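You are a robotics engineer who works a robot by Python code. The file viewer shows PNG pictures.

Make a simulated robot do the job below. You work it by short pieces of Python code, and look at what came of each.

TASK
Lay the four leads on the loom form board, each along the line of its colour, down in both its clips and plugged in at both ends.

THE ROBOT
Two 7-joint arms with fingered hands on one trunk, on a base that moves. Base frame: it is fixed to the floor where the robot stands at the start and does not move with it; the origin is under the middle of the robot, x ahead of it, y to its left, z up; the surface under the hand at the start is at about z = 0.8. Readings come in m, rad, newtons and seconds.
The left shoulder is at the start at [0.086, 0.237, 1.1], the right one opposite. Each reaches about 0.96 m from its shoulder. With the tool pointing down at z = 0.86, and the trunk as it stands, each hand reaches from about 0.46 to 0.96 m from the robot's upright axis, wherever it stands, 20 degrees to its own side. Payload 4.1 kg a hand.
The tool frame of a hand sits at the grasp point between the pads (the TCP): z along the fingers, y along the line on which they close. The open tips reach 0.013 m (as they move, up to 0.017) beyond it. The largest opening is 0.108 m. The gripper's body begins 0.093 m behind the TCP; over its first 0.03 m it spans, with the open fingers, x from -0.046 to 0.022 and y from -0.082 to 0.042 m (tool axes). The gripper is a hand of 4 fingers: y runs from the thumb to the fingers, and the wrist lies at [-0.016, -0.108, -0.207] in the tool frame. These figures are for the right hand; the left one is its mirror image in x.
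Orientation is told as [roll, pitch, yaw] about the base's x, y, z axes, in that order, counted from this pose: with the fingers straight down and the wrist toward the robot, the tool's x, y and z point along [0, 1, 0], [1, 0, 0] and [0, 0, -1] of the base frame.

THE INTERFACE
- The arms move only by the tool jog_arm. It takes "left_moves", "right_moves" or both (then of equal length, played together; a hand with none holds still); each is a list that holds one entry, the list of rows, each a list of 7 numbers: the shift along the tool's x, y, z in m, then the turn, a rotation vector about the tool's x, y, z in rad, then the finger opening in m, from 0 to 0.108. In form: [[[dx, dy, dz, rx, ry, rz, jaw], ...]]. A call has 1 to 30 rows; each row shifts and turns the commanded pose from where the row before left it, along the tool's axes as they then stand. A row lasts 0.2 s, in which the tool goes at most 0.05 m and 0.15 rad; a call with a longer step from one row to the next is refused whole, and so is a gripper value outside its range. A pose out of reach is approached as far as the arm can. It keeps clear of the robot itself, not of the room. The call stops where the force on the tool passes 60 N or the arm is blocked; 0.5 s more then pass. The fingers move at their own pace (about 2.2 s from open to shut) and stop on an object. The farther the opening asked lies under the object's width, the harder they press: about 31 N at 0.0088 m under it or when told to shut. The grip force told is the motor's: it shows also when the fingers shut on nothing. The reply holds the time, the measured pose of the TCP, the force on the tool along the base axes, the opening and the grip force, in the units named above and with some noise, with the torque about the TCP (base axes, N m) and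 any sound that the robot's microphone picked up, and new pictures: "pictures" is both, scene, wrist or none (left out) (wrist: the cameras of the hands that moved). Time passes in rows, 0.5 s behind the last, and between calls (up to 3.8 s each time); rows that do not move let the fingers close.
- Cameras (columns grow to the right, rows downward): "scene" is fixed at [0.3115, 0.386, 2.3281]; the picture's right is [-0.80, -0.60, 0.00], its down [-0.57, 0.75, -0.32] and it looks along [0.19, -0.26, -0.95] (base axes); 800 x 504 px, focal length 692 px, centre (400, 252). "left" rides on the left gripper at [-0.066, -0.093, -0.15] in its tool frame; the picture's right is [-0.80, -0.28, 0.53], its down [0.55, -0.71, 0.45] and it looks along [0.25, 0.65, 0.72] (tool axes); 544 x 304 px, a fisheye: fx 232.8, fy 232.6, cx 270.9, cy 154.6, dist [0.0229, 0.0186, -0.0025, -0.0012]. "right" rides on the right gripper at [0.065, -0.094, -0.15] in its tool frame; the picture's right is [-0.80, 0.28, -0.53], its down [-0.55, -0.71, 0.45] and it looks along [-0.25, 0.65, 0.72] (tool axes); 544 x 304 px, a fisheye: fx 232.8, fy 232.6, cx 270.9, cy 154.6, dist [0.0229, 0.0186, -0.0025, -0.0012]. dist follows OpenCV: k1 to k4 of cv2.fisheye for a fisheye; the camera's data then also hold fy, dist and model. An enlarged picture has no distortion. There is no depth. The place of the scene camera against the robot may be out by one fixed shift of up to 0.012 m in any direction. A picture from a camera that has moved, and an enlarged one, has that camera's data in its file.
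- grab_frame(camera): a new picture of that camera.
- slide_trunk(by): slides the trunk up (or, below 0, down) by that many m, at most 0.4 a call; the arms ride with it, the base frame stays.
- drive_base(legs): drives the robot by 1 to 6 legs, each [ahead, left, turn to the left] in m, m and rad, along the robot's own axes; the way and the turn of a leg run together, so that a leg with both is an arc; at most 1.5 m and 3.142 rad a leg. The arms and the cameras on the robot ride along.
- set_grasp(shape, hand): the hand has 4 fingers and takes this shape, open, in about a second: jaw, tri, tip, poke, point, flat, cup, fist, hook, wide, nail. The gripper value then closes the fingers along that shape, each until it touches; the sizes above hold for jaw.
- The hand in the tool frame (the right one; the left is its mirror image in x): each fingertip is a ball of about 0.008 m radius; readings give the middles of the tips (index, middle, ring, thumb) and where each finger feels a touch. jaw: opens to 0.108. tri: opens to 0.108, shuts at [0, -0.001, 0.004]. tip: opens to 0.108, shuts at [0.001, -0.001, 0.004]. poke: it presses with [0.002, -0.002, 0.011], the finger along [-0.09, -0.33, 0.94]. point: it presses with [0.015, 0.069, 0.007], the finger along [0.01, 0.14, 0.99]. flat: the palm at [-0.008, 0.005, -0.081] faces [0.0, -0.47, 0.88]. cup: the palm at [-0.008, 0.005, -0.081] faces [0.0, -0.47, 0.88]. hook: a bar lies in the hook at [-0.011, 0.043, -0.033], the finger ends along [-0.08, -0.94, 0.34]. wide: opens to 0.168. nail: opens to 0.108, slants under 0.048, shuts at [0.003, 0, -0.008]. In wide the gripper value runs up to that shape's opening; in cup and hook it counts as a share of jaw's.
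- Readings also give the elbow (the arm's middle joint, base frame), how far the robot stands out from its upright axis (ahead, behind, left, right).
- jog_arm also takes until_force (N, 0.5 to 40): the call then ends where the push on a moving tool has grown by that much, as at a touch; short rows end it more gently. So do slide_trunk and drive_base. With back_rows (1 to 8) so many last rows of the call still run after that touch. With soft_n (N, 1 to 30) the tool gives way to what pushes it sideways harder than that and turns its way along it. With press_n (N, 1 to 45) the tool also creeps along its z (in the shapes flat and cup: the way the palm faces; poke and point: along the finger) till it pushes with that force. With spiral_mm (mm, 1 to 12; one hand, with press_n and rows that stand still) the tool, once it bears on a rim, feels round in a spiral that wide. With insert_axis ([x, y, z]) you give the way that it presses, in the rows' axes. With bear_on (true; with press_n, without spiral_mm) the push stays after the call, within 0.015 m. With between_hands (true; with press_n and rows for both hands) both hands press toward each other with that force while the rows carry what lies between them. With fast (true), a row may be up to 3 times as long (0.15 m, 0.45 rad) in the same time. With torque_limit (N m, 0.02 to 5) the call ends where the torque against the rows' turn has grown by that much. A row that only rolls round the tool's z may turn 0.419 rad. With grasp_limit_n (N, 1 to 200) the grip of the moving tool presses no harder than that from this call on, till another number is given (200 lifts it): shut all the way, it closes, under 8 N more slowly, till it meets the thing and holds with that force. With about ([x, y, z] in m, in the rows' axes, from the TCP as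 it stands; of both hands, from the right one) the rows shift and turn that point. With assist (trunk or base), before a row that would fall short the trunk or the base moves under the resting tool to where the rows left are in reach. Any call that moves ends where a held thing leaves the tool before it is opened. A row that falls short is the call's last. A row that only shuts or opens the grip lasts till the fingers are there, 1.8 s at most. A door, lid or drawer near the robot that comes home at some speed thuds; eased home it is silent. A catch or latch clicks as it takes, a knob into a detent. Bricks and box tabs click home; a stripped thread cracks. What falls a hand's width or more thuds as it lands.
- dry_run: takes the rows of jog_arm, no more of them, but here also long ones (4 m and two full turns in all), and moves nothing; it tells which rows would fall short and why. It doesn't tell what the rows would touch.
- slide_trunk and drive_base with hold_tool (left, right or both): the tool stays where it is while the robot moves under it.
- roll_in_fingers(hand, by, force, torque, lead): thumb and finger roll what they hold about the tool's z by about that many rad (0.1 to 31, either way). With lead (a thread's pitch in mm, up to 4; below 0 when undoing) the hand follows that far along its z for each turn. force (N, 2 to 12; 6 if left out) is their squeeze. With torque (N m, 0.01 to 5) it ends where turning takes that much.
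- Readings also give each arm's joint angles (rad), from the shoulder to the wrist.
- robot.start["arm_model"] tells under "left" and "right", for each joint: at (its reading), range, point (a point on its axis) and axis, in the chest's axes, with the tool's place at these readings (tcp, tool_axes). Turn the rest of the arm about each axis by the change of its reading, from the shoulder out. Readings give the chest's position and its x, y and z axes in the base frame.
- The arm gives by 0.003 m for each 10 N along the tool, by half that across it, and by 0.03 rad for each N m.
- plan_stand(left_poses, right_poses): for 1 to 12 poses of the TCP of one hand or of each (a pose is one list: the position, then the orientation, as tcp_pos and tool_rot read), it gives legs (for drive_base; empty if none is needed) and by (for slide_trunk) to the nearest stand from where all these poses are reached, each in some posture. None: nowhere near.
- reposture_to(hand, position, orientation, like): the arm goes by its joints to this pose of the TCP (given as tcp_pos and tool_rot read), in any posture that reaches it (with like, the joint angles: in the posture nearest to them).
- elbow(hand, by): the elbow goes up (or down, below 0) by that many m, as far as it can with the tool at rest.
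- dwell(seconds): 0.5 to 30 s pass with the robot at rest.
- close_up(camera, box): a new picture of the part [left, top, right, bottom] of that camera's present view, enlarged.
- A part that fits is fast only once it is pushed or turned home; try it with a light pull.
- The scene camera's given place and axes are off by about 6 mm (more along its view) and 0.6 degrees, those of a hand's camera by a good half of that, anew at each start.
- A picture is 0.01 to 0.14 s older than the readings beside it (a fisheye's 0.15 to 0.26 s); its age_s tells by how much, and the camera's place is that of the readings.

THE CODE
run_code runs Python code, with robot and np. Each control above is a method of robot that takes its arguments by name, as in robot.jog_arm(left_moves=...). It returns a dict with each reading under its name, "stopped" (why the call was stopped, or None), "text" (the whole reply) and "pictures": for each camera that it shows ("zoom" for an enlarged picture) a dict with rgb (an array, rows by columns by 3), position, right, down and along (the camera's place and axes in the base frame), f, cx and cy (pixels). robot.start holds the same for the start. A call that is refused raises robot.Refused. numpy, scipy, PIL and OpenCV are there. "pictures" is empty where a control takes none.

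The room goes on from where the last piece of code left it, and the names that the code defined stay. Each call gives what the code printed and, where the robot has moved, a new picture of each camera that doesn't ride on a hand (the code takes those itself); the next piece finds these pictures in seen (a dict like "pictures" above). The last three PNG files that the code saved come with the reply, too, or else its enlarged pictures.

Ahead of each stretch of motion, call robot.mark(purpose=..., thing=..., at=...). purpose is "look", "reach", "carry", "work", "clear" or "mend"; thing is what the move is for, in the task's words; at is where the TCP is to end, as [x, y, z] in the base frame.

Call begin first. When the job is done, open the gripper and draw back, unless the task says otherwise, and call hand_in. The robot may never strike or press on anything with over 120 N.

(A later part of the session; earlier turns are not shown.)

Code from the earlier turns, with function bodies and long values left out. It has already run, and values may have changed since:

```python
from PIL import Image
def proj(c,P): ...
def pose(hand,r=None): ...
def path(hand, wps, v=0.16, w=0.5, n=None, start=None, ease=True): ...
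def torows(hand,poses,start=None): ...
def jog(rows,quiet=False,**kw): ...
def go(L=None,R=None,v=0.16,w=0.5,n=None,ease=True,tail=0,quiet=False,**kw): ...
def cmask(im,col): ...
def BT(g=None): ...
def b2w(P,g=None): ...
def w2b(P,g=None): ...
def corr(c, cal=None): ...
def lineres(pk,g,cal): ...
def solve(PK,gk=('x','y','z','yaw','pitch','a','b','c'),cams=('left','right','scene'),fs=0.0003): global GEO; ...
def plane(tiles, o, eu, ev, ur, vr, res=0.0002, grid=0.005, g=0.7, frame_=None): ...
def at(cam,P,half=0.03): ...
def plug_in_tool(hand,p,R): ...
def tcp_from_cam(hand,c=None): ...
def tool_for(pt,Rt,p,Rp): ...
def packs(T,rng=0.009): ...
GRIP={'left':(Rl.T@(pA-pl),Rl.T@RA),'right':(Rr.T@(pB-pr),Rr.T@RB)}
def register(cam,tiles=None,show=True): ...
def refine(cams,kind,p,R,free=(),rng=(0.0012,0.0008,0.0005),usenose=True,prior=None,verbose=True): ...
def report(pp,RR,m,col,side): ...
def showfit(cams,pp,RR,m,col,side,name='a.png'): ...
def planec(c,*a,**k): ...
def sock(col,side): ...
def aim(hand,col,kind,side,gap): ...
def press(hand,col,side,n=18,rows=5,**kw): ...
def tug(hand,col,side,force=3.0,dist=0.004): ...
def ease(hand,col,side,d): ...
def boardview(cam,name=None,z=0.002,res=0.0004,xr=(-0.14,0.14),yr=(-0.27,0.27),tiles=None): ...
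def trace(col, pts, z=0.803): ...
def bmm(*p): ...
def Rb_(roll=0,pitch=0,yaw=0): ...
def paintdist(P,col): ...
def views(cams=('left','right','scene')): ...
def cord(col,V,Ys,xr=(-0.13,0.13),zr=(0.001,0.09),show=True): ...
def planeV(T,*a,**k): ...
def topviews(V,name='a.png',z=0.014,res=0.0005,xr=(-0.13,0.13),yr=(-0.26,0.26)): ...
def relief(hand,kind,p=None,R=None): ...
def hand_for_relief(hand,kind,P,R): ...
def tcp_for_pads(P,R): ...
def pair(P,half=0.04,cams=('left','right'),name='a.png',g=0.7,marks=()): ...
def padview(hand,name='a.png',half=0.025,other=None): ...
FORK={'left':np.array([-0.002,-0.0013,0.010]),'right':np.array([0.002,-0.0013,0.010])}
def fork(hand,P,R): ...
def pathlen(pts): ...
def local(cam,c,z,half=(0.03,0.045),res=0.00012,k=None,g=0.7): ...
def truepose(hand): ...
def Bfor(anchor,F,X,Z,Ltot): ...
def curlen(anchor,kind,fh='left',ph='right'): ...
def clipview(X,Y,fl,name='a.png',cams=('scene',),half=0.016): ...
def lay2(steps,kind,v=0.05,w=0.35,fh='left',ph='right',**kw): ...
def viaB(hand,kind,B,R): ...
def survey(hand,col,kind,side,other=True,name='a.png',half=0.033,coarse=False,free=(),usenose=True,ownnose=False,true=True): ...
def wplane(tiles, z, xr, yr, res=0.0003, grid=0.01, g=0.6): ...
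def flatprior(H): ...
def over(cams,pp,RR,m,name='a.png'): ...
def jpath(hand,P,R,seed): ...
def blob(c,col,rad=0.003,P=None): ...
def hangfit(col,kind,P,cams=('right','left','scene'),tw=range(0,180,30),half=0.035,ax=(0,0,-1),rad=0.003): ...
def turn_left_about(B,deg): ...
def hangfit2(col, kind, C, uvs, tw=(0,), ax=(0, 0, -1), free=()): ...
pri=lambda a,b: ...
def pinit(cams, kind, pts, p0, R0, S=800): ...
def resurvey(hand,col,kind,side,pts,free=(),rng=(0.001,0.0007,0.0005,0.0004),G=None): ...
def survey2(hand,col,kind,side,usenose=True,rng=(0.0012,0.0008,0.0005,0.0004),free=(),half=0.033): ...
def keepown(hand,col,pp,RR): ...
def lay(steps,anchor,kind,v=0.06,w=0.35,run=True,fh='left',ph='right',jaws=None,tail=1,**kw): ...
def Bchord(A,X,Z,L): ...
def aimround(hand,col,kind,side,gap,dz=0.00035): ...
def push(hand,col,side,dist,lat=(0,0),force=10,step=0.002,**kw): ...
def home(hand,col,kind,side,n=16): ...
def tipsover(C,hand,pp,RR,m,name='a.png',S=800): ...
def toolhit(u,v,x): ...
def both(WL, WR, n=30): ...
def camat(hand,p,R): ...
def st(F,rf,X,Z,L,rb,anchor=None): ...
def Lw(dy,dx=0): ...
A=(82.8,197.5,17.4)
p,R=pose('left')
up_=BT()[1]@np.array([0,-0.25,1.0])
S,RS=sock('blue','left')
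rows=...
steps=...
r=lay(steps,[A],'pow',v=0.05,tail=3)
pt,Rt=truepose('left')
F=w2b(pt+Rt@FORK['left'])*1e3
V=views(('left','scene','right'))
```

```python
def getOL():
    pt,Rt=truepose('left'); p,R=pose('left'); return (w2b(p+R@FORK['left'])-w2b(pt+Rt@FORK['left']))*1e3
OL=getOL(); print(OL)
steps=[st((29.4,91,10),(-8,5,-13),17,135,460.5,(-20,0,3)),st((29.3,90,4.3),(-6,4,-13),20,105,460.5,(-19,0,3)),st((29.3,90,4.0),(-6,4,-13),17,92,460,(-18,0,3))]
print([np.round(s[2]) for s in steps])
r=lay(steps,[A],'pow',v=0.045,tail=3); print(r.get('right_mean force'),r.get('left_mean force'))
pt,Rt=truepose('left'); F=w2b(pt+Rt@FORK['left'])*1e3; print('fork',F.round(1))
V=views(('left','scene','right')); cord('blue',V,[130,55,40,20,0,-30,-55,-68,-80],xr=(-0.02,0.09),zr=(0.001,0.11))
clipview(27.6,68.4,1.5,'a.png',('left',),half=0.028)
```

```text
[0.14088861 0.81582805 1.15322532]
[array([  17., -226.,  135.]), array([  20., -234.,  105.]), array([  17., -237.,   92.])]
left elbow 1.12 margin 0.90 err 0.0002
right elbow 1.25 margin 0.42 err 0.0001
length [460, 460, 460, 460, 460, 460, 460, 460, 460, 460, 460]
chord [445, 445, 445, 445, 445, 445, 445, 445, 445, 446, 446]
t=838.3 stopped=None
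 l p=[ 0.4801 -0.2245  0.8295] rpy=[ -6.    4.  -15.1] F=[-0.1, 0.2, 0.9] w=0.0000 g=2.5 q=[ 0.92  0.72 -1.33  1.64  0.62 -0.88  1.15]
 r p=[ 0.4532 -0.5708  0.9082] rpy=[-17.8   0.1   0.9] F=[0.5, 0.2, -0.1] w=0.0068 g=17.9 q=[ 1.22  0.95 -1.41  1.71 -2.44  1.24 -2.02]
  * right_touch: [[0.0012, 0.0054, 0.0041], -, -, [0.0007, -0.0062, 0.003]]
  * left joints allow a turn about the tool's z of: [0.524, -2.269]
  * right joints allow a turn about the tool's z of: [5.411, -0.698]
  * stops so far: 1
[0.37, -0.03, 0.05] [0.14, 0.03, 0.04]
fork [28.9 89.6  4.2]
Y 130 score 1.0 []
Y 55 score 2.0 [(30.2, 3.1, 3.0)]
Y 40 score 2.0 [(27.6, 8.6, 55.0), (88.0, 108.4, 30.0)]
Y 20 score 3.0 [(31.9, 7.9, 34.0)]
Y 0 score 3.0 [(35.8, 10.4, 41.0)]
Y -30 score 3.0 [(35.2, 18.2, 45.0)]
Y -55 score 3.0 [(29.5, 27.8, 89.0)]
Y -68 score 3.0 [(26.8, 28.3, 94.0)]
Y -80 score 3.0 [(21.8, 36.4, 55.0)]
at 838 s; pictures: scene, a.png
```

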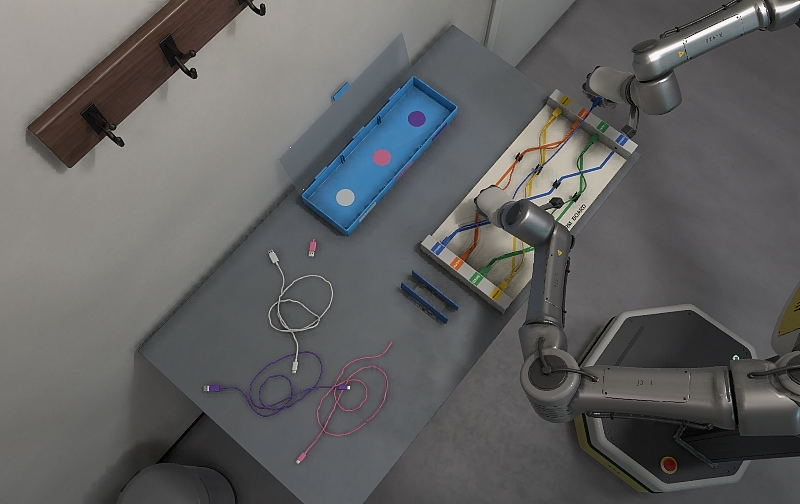

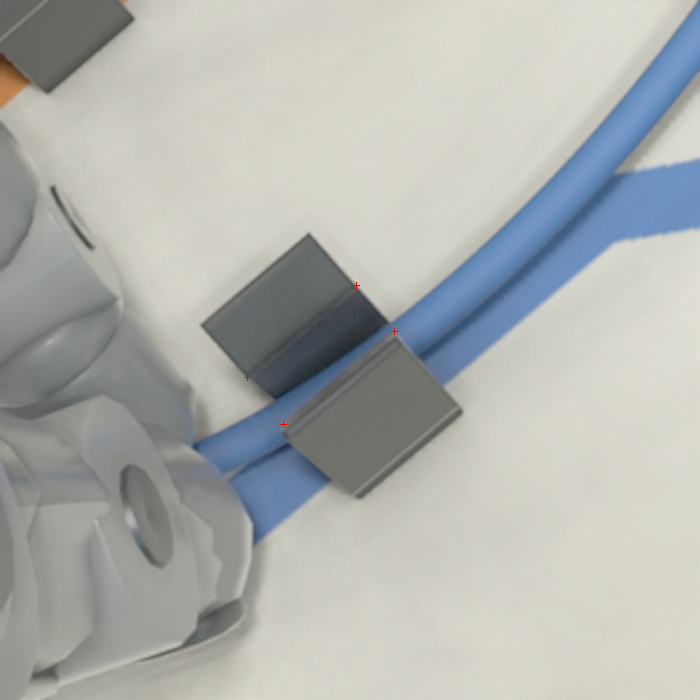

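```python
OL=getOL(); F0=(29.3,90,4.0); C1=(27.2,62.4,8)
AN=[A,F0]
def Bq(X,Z,L,anchor=AN): return Bfor(anchor,C1,X,Z,L)
def s2(F,rf,B,rb): return (tuple(np.array(F)+OL),rf,B,rb)
robot.mark(purpose='work',thing='blue lead, into its second clip',at=[float(x) for x in bmm(-25,-47,10)])
AN2=[A,(29,74.4,7)]
steps=[s2(F0,(-6,4,-13),Bq(8,120,461),(-19,0,3)),s2(F0,(-6,4,-13),Bq(-35,128,461),(-18,0,3)),s2(F0,(-6,4,-13),Bq(-100,112,460.5),(-17,0,2)),
       s2((29.3,88,32),(-9,3,-13),Bq(-108,112,460.5,AN2),(-17,0,2)),s2((15,40,52),(-14,2,-13),Bq(-108,112,460.5,AN2),(-17,0,2)),s2((-18,-45,60),(-20,1,-13),Bq(-108,112,460.5,AN2),(-17,0,2))]
print([np.round(s[2]) for s in steps])
r=lay(steps,[A],'pow',v=0.085,tail=3); print(r.get('right_mean force'),r.get('left_mean force'))
pt,Rt=truepose('left'); F=w2b(pt+Rt@FORK['left'])*1e3; print('fork',F.round(1))
V=views(); cord('blue',V,[130,100,80,55,40,20,0,-20,-30,-47,-60,-68,-80,-100],xr=(-0.07,0.08),zr=(0.001,0.09))
clipview(27.6,68.4,1.5,'a.png',('scene','left'),half=0.028); topviews(V,'b.png',z=0.03,xr=(-0.12,0.12))
```

```text
[array([   8., -228.,  120.]), array([ -35., -219.,  128.]), array([-100., -202.,  112.]), array([-108., -201.,  112.]), array([-108., -201.,  112.]), array([-108., -201.,  112.])]
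left elbow 1.09 margin 0.73 err 0.0002
right elbow 1.25 margin 0.37 err 0.0001
length [459, 459, 460, 459, 459, 459, 459, 457, 457, 457, 455, 452, 452, 452, 452, 452, 452, 452, 453, 453, 453]
chord [445, 445, 445, 444, 445, 446, 447, 447, 448, 449, 451, 452, 452, 452, 452, 452, 452, 452, 452, 452, 452]
t=843.4 stopped=None
 l p=[ 0.4295 -0.3532  0.8853] rpy=[-19.9   1.3 -15.6] F=[0.5, 0.3, -0.6] w=0.0000 g=2.0 q=[ 0.9   0.61 -1.25  1.8   0.54 -0.94  1.36]
 r p=[ 0.3285 -0.5288  0.9283] rpy=[-17.2  -0.1  -0.3] F=[-0.9, 0.2, -0.3] w=0.0068 g=17.8 q=[ 1.22  0.96 -1.42  2.12 -2.49  1.56 -1.73]
  * right_touch: [[0.0004, 0.0064, 0.0048], -, -, [0.0009, -0.0054, 0.0039]]
  * left joints allow a turn about the tool's z of: [0.698, -2.269]
  * right joints allow a turn about the tool's z of: [1.222, -0.873]
  * stops so far: 1
[0.25, 0.35, -0.3] [0.01, -0.07, -0.21]
fork [-19.1 -45.1  59.9]
Y 130 score 2.0 [(55.7, 15.0, 178.0)]
Y 100 score 3.0 [(40.6, 7.6, 87.0)]
Y 80 score 2.4 [(28.1, 12.3, 12.0)]
Y 55 score 2.4 [(21.3, 13.3, 11.0)]
Y 40 score 1.8 [(21.2, 11.2, 41.0)]
Y 20 score 3.0 [(10.4, 20.5, 7.0)]
Y 0 score 2.0 [(1.1, 26.7, 50.0)]
Y -20 score 1.4 [(-35.4, 63.4, 61.0)]
Y -30 score 2.0 [(-19.0, 41.2, 52.0), (-3.3, 2.4, 3.0)]
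Y -47 score 2.0 [(-32.7, 48.7, 109.0)]
Y -60 score 2.0 [(-39.5, 50.1, 56.0)]
Y -68 score 2.0 [(-51.9, 62.3, 27.0)]
Y -80 score 2.0 [(-56.9, 63.6, 78.0), (-63.7, 82.3, 38.0)]
Y -100 score 2.4 [(-68.3, 70.7, 38.0), (-58.2, 41.1, 21.0)]
at 843 s; pictures: scene, a.png, b.png
```

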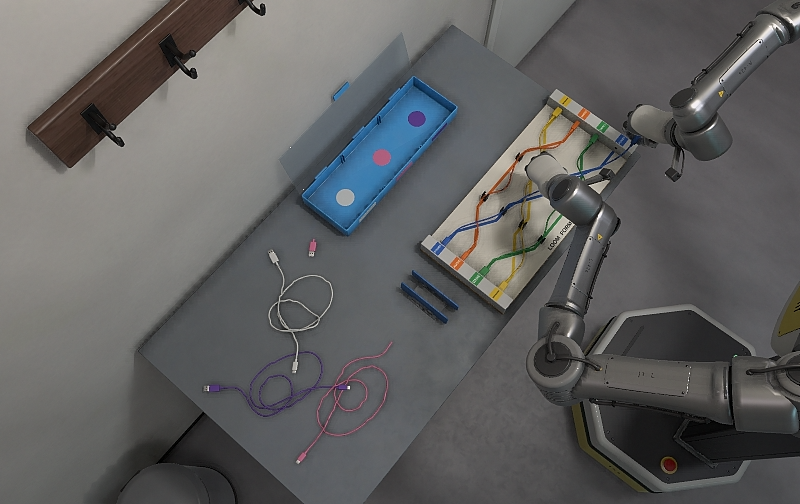

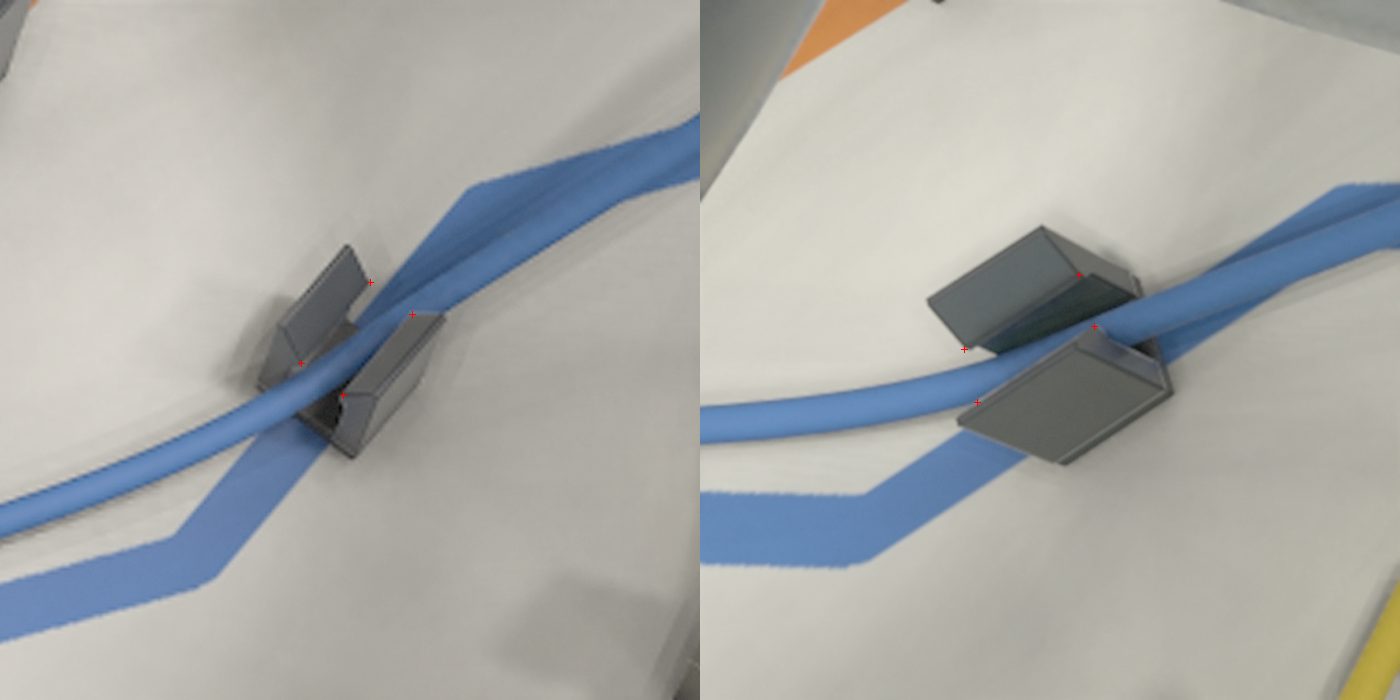

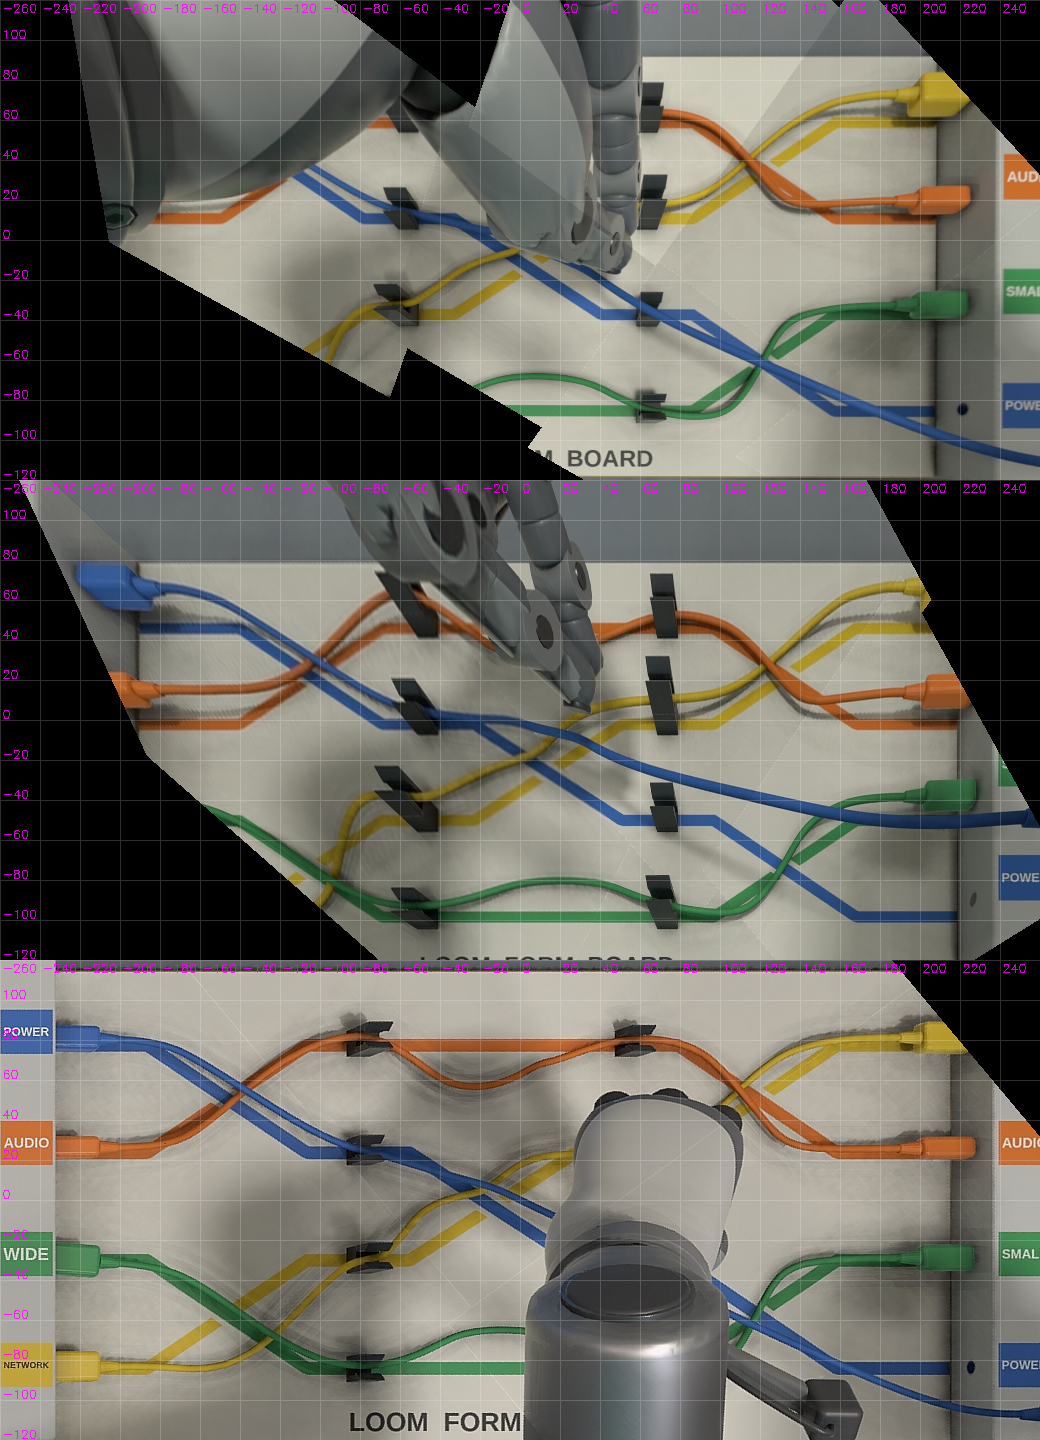

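```python
OL=getOL(); AN3=[A,(29,74.4,7),(26,62.4,8)]
steps=[st((-26,-47,46),(-20,2,-13),-108,112,460.5,(-17,0,2),AN3),st((-26,-47,35),(-20,4,-13),-104,114,460.5,(-18,0,2),AN3),st((-25.8,-47,25),(-20,5,-13),-75,116,460.5,(-20,0,2),AN3),st((-25.5,-47,18),(-20,5,-13),-40,112,460.5,(-21,0,3),AN3)]
print([np.round(s[2]) for s in steps])
r=lay(steps,AN3,'pow',v=0.05,tail=3); print(r.get('right_mean force'),r.get('left_mean force'))
pt,Rt=truepose('left'); F=w2b(pt+Rt@FORK['left'])*1e3; print('fork',F.round(1))
V=views(); cord('blue',V,[40,20,0,-62,-68,-75,-90,-110],xr=(-0.07,0.05),zr=(0.001,0.09))
pair(bmm(-27,-62,15),0.04,('left','right'),'a.png',marks=[bmm(*F)])
```

```text
[array([-108., -201.,  112.]), array([-104., -200.,  114.]), array([ -75., -208.,  116.]), array([ -40., -214.,  112.])]
left elbow 1.08 margin 0.73 err 0.0001
right elbow 1.25 margin 0.37 err 0.0002
length [462, 461, 461, 460, 460, 459, 459, 459, 459, 459, 459, 459]
chord [460, 460, 460, 460, 458, 457, 456, 454, 453, 451, 450, 450]
t=846.7 stopped=None
 l p=[ 0.422  -0.3552  0.8417] rpy=[-19.9   4.9 -15.2] F=[-0.6, 0.5, 0.2] w=0.0000 g=2.2 q=[ 0.88  0.57 -1.29  1.71  0.56 -0.9   1.35]
 r p=[ 0.3972 -0.5467  0.9312] rpy=[-20.7   0.    0.5] F=[0.5, 0.5, -0.1] w=0.0068 g=18.0 q=[ 1.26  0.93 -1.44  1.91 -2.46  1.45 -1.89]
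  * right_touch: [[0.0005, 0.0061, 0.0041], -, -, [0.0013, -0.0062, 0.0033]]
  * left joints allow a turn about the tool's z of: [0.698, -2.443]
  * right joints allow a turn about the tool's z of: [5.236, -0.873]
  * stops so far: 1
[0.0, -0.09, -0.24] [0.21, -0.38, 0.14]
fork [-25.2 -47.   17.9]
Y 40 score 2.0 []
Y 20 score 2.0 []
Y 0 score 1.0 []
Y -62 score 2.0 [(-28.5, 26.0, 271.0)]
Y -68 score 2.0 [(-27.8, 24.3, 289.0)]
Y -75 score 2.4 [(-37.2, 45.0, 13.0), (-39.7, 50.0, 3.0)]
Y -90 score 3.0 [(-35.2, 43.8, 50.0)]
Y -110 score 3.0 [(-37.4, 55.9, 51.0)]
at 854 s; pictures: scene, a.png
```

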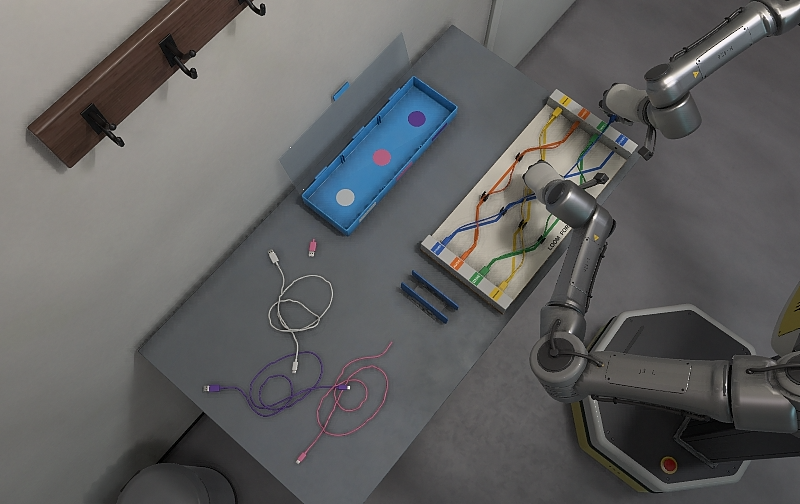

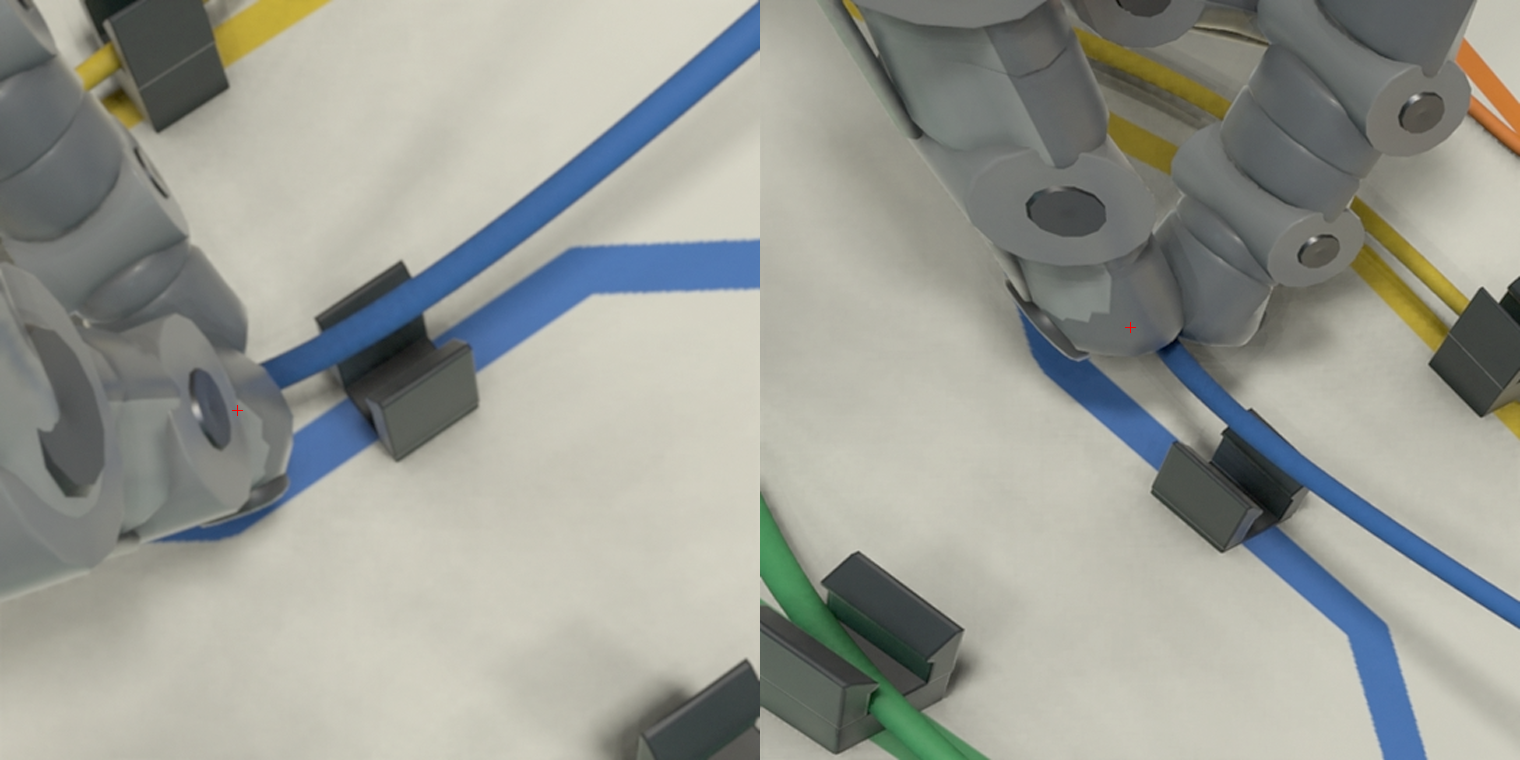

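```python
OL=getOL()
steps=[st((-25.7,-47,10),(-20,4,-13),-36,92,461,(-21,0,3),AN3),st((-25.8,-47,4),(-20,3,-13),-34,68,461,(-20,0,3),AN3),st((-25.8,-47,3.3),(-20,3,-13),-33,53,460.5,(-18,0,3),AN3)]
print([np.round(s[2]) for s in steps])
r=lay(steps,AN3,'pow',v=0.04,tail=3); print(r.get('right_mean force'),r.get('left_mean force'))
pt,Rt=truepose('left'); F=w2b(pt+Rt@FORK['left'])*1e3; print('fork',F.round(1))
pair(bmm(-27,-62,8),0.035,('left','right'),'a.png',marks=[bmm(*F)])
pp,RR,e=survey2('right','blue','pow','right',rng=(0.002,0.0015,0.001,0.0006,0.0004)); print(GRIP['right'])
Image.open('a.png').save('b.png'); pair(bmm(-27,-62,8),0.035,('left','right'),'c.png',marks=[bmm(*F)])
```

```text
[array([ -36., -221.,   92.]), array([ -34., -229.,   68.]), array([ -33., -233.,   53.])]
left elbow 1.07 margin 0.82 err 0.0000
right elbow 1.23 margin 0.32 err 0.0001
length [462, 462, 461, 461, 461, 461, 461, 461, 461, 460, 460]
chord [451, 451, 450, 450, 449, 449, 450, 450, 451, 451, 451]
t=863.5 stopped=None
 l p=[ 0.4211 -0.3557  0.8281] rpy=[-20.2   3.  -15.4] F=[1.2, 0.5, 0.8] w=0.0000 g=2.3 q=[ 0.84  0.56 -1.29  1.69  0.49 -0.86  1.36]
 r p=[ 0.4033 -0.5642  0.8677] rpy=[-17.9   0.3   0.9] F=[-0.1, -0.8, -0.6] w=0.0068 g=18.5 q=[ 1.15  0.93 -1.45  1.82 -2.55  1.3  -1.89]
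  * right_touch: [[0.0003, 0.0059, 0.0045], -, -, [0.0014, -0.0061, 0.003]]
  * left joints allow a turn about the tool's z of: [0.698, -2.443]
  * right joints allow a turn about the tool's z of: [5.411, -0.698]
  * stops so far: 1
[-0.12, -0.08, 0.05] [0.39, 0.11, 0.29]
fork [-26.5 -48.    3.7]
[[(69, 0.03), (32, 0.09), 0], [(93, 0.05), (19, 0.05), (11, 0.18)]] 
tip - socket, board axes (X,Y,Z) mm [ 50.06 -43.4   38.29] turn about X,Y,Z deg [-7.6  4.1  2.4]
(array([-0.01540304, -0.00083917,  0.00671694]), array([[-0.98348145,  0.00418709, -0.18096053],
       [-0.00868015,  0.99749131,  0.07025485],
       [ 0.18080072,  0.07066511, -0.98097785]]))
at 863 s; pictures: scene, a.png, b.png, c.png
```

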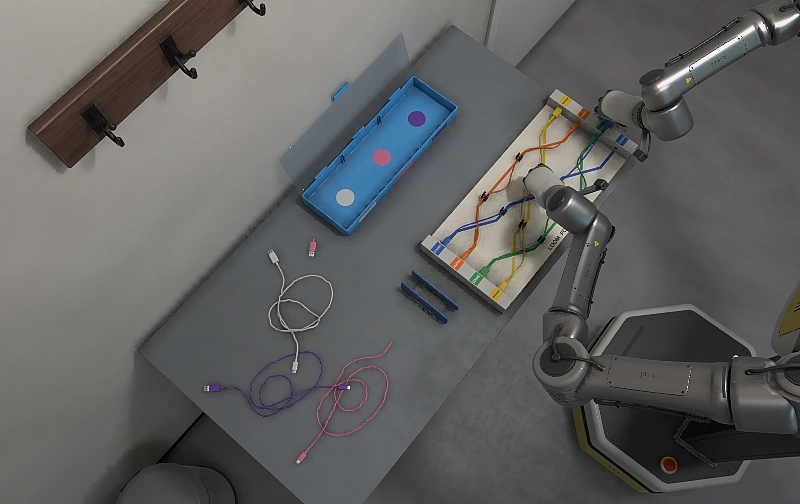

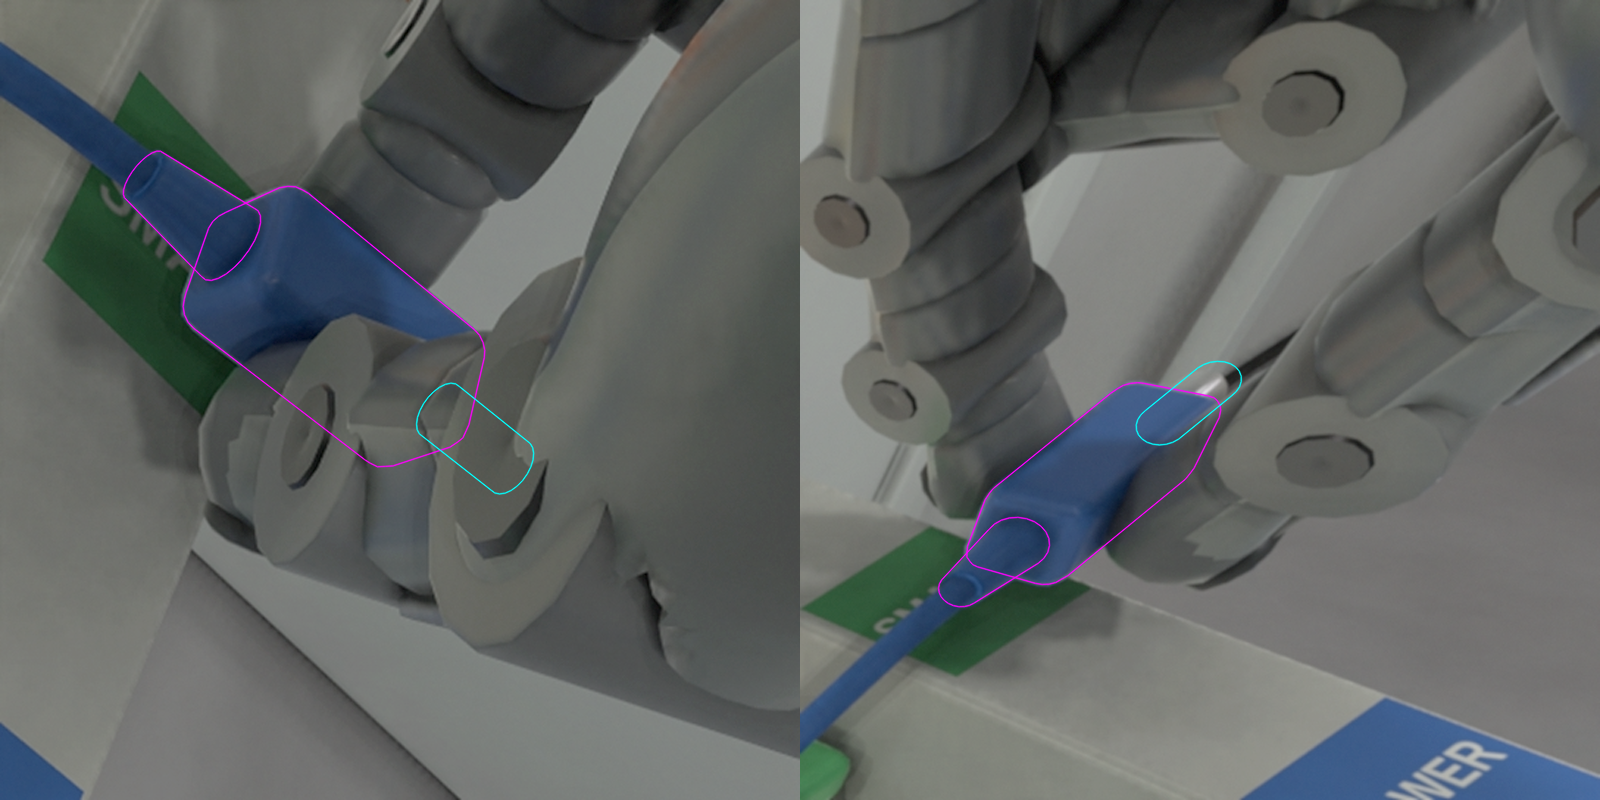

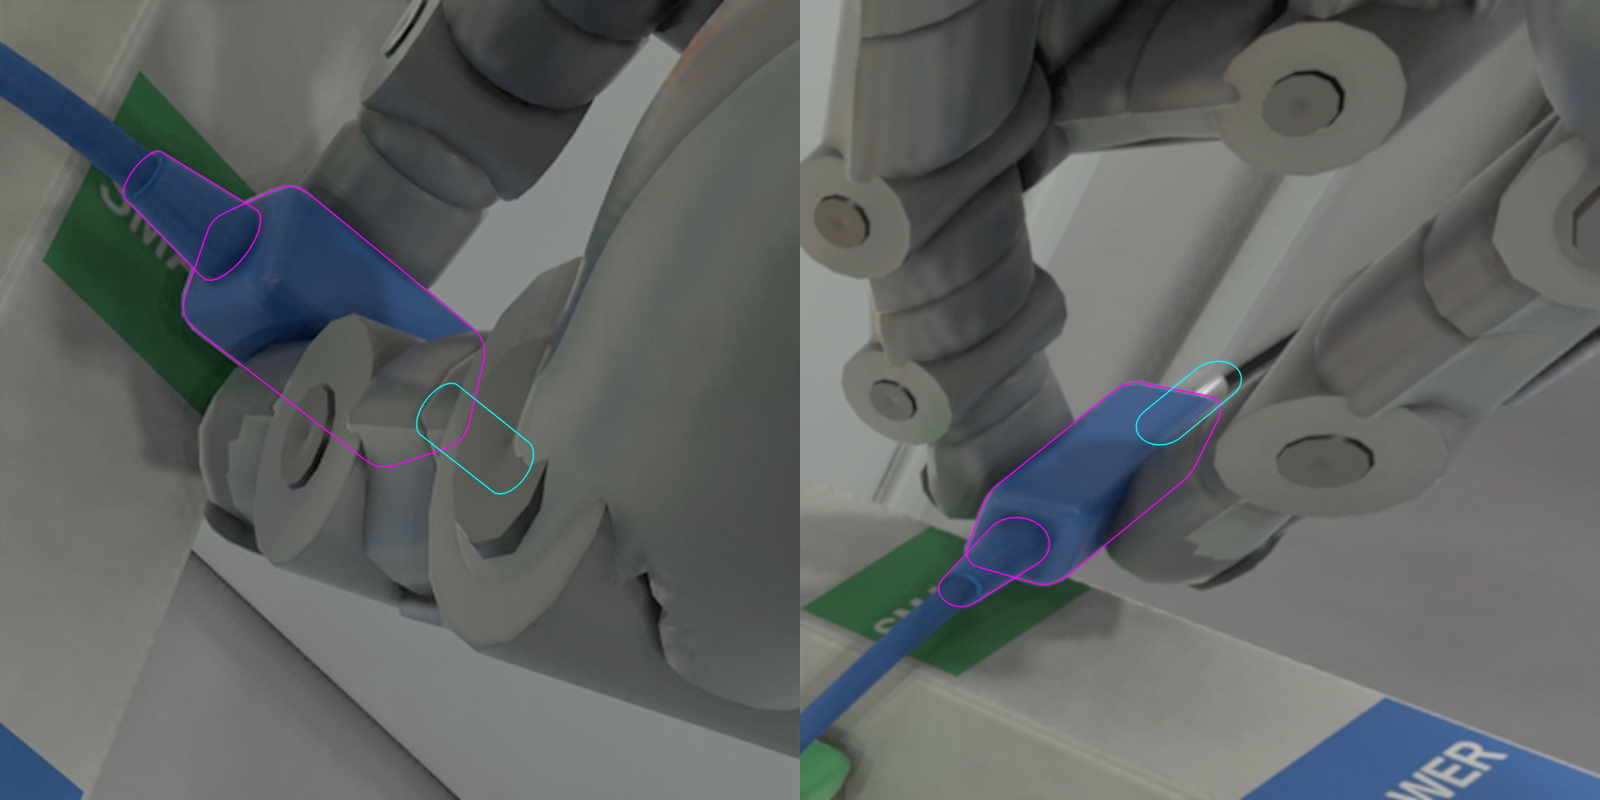

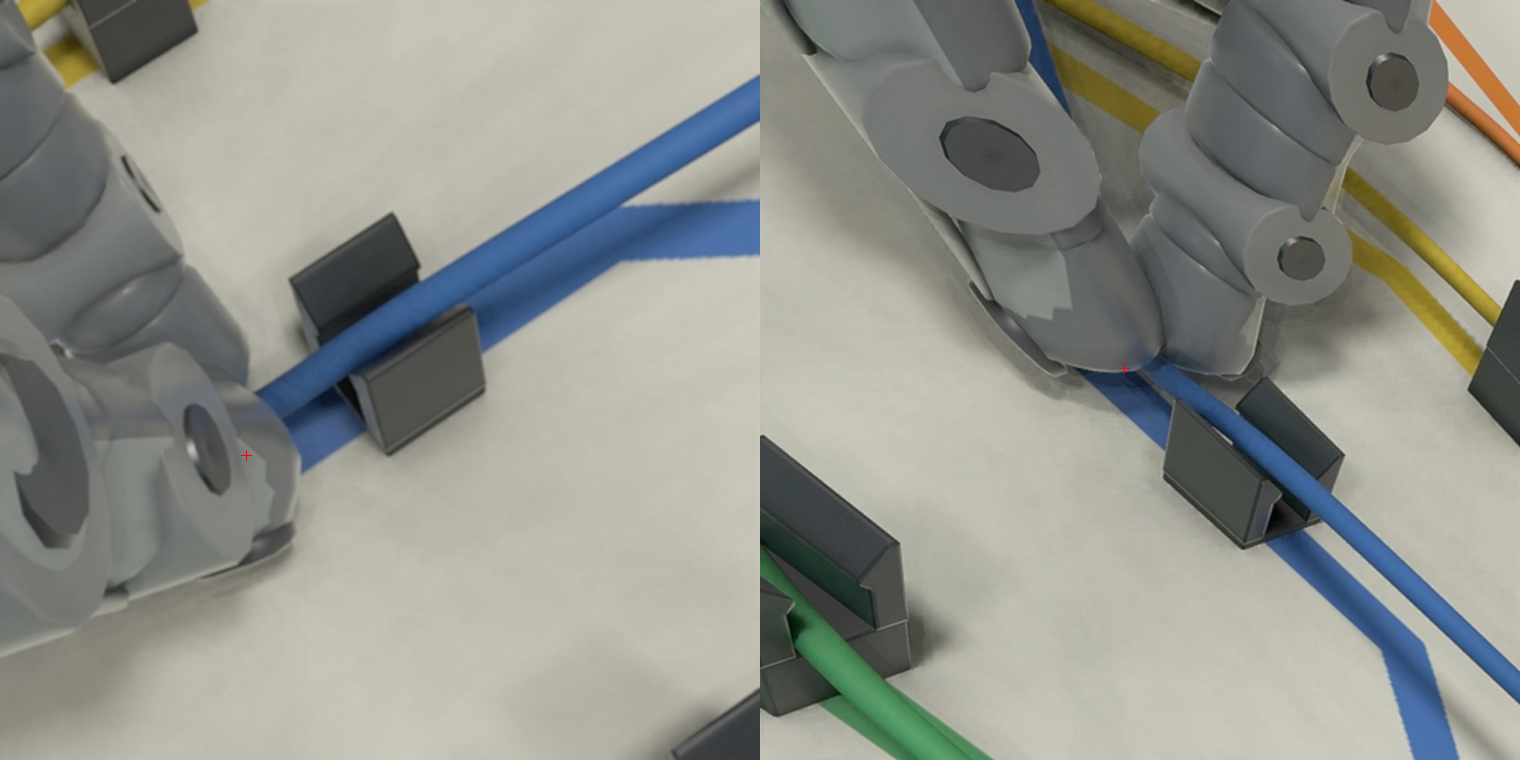

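```python
def zat(cam,col,X,Ys,zr=(0.0,0.03)):
    c=corr(at(cam,bmm(X,np.mean(Ys),10),0.03),register(cam,show=False)); m=cmask(c['rgb'],col); out=[]
    for Y in Ys:
        Z=np.arange(zr[0]*1e3,zr[1]*1e3,0.25); uv=proj(c,b2w(np.c_[np.full_like(Z,X),np.full_like(Z,Y),Z]/1000)).astype(int); k=m[uv[:,1],uv[:,0]]>0
        e=np.flatnonzero(np.diff(np.r_[0,k,0])); out.append((Y,[(float(Z[a]),float(Z[b-1])) for a,b in zip(e[::2],e[1::2])]))
    print(cam,out)
zat('left','blue',-27.6,[-58,-62,-68,-75,-80]); zat('right','blue',-27.6,[-58,-62,-68,-75,-80])
p,R=pose('left'); r=jog({'left':[[0,0,0,0,0,0,0.0]]*4},press_n=3,insert_axis=[float(x) for x in R.T@[0,0,-1]])
r=go(R=[viaB('right','pow',(-33,-229,49.5),Rb_(-15,0,3))],n=3,tail=2)
pt,Rt=truepose('left'); F=w2b(pt+Rt@FORK['left'])*1e3; print('fork',F.round(1))
zat('left','blue',-27.6,[-58,-62,-68,-75,-80]); zat('right','blue',-27.6,[-58,-62,-68,-75,-80])
clipview(-27.6,-68.4,1.5,'a.png',('left','right'),half=0.025)
```

```text
left [(-58, [(0.0, 15.0)]), (-62, [(0.0, 2.5), (7.0, 16.25)]), (-68, [(5.75, 5.75), (7.0, 16.0)]), (-75, [(7.0, 15.25)]), (-80, [(0.0, 15.0)])]
right [(-58, [(8.5, 13.75)]), (-62, [(9.5, 15.0)]), (-68, [(10.0, 16.75)]), (-75, [(0.0, 1.75), (10.5, 17.75)]), (-80, [(0.0, 5.25), (11.5, 17.5)])]
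t=864.8 stopped=None
 l p=[ 0.4223 -0.3562  0.8255] rpy=[-20.1   2.8 -15.2] F=[0.5, 0.3, 3.8] w=0.0000 g=2.8 q=[ 0.83  0.55 -1.29  1.68  0.49 -0.86  1.35]
 r p=[ 0.4032 -0.5642  0.8678] rpy=[-17.9   0.2   0.9] F=[-0.6, -1.0, -1.1] w=0.0068 g=17.8 q=[ 1.15  0.93 -1.45  1.82 -2.55  1.3  -1.89]
  * right_touch: [[0.0009, 0.0058, 0.0033], -, -, [0.0005, -0.0055, 0.0031]]
  * left joints allow a turn about the tool's z of: [0.698, -2.443]
  * stops so far: 1
t=867.0 stopped=None
 l p=[ 0.4223 -0.3562  0.8255] rpy=[-20.1   2.8 -15.2] F=[1.2, 0.8, 3.3] w=0.0000 g=3.0 q=[ 0.83  0.55 -1.29  1.68  0.49 -0.86  1.35]
 r p=[ 0.4059 -0.5612  0.8674] rpy=[-15.4   0.1   0.8] F=[-0.2, 0.4, 0.7] w=0.0068 g=18.2 q=[ 1.14  0.95 -1.44  1.82 -2.54  1.25 -1.88]
  * right_touch: [[0.0006, 0.006, 0.0045], -, -, [0.0012, -0.0057, 0.0036]]
  * right joints allow a turn about the tool's z of: [5.934, -0.698]
  * stops so far: 1
fork [-25.8 -47.9   0.8]
left [(-58, [(0.0, 13.0)]), (-62, [(0.0, 2.5), (5.75, 14.5)]), (-68, [(6.0, 15.5)]), (-75, [(7.5, 16.25)]), (-80, [(0.0, 7.5), (8.5, 16.5)])]
right [(-58, [(8.5, 11.25)]), (-62, [(8.5, 12.25)]), (-68, [(9.25, 15.0)]), (-75, [(0.0, 2.0), (11.0, 17.75)]), (-80, [(0.0, 5.25), (12.5, 18.25)])]
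at 867 s; pictures: scene, a.png
```

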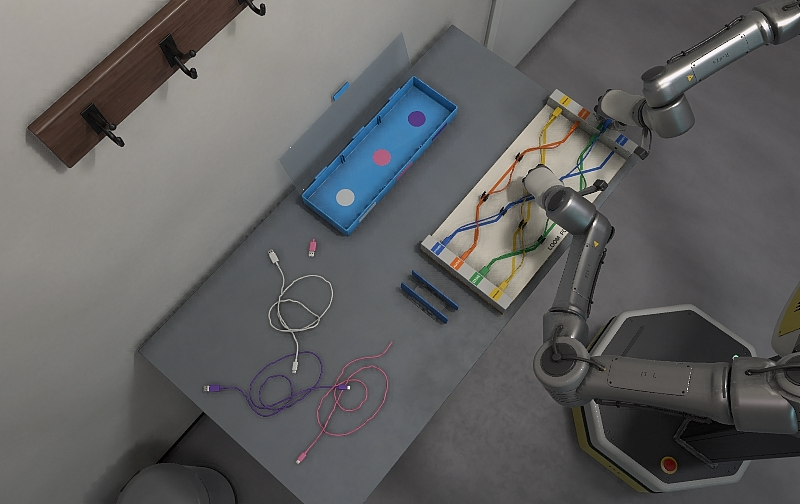

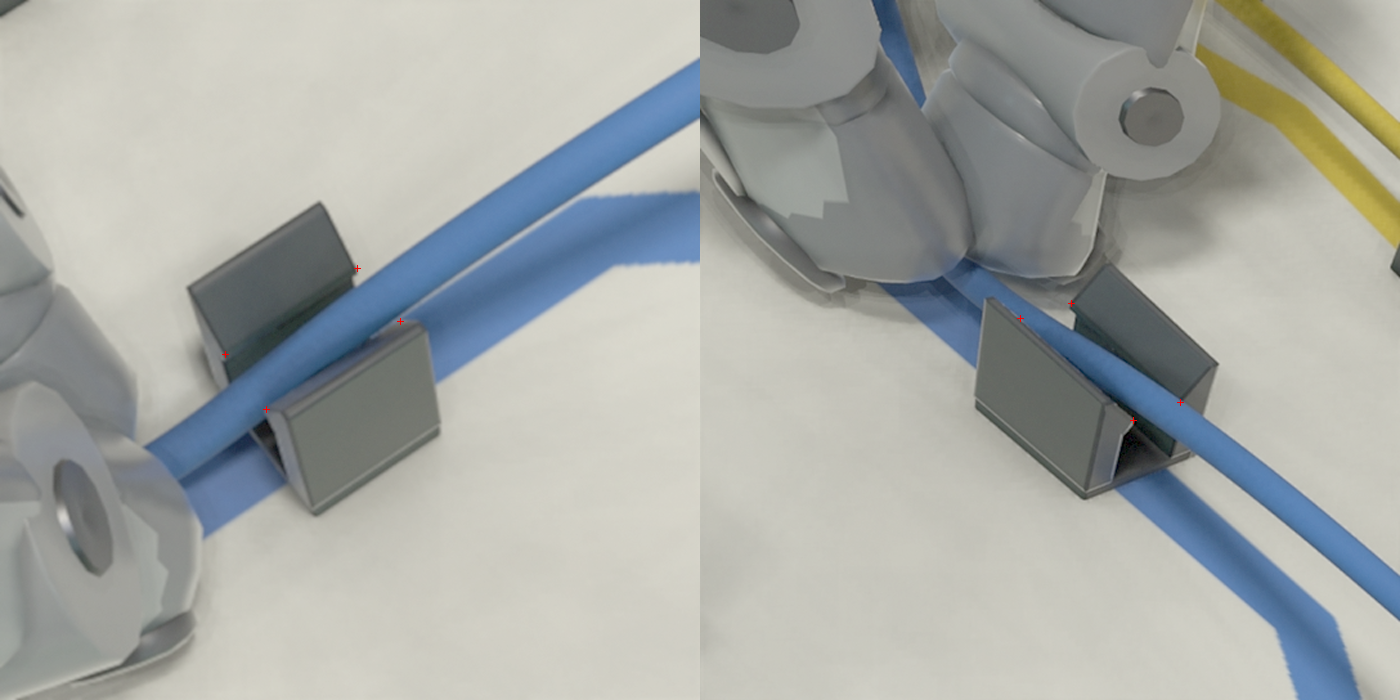

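```python
print('L now',curlen(AN3,'pow'),w2b(relief('right','pow'))*1e3)
r=go(R=[viaB('right','pow',(-32,-236.5,47.5),Rb_(-17,0,3))],n=4,tail=4); print(r.get('right_mean force'),r.get('left_mean force'),curlen(AN3,'pow'))
zat('left','blue',-27.6,[-58,-62,-68,-75,-80]); zat('right','blue',-27.6,[-58,-62,-68,-75,-80])
clipview(-27.6,-68.4,1.5,'a.png',('left','right'),half=0.025)
```

```text
L now 455.7060488416376 [ -32.334987   -228.67297133   49.9916477 ]
t=869.1 stopped=None
 l p=[ 0.4223 -0.3563  0.8255] rpy=[-20.1   2.8 -15.2] F=[0.7, 0.3, 3.5] w=0.0000 g=2.5 q=[ 0.83  0.55 -1.29  1.68  0.49 -0.86  1.35]
 r p=[ 0.4052 -0.5674  0.8658] rpy=[-16.7   0.    0.9] F=[0.6, 0.2, 0.2] w=0.0068 g=17.9 q=[ 1.14  0.95 -1.44  1.82 -2.55  1.26 -1.89]
  * right_touch: [[0.0014, 0.0058, 0.0041], -, -, [0.0012, -0.0058, 0.0025]]
  * right joints allow a turn about the tool's z of: [5.934, -0.698]
  * stops so far: 1
[0.23, 0.55, -0.27] [0.24, 0.35, 3.69] 461.3932536948584
left [(-58, [(0.0, 11.25)]), (-62, [(0.0, 11.75), (16.0, 16.5)]), (-68, [(7.25, 10.75)]), (-75, [(7.25, 10.0)]), (-80, [(0.0, 10.0)])]
right [(-58, [(8.75, 10.25)]), (-62, []), (-68, [(8.75, 10.5)]), (-75, [(0.0, 1.5), (3.0, 10.0)]), (-80, [(0.0, 9.75)])]
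at 869 s; pictures: scene, a.png
```

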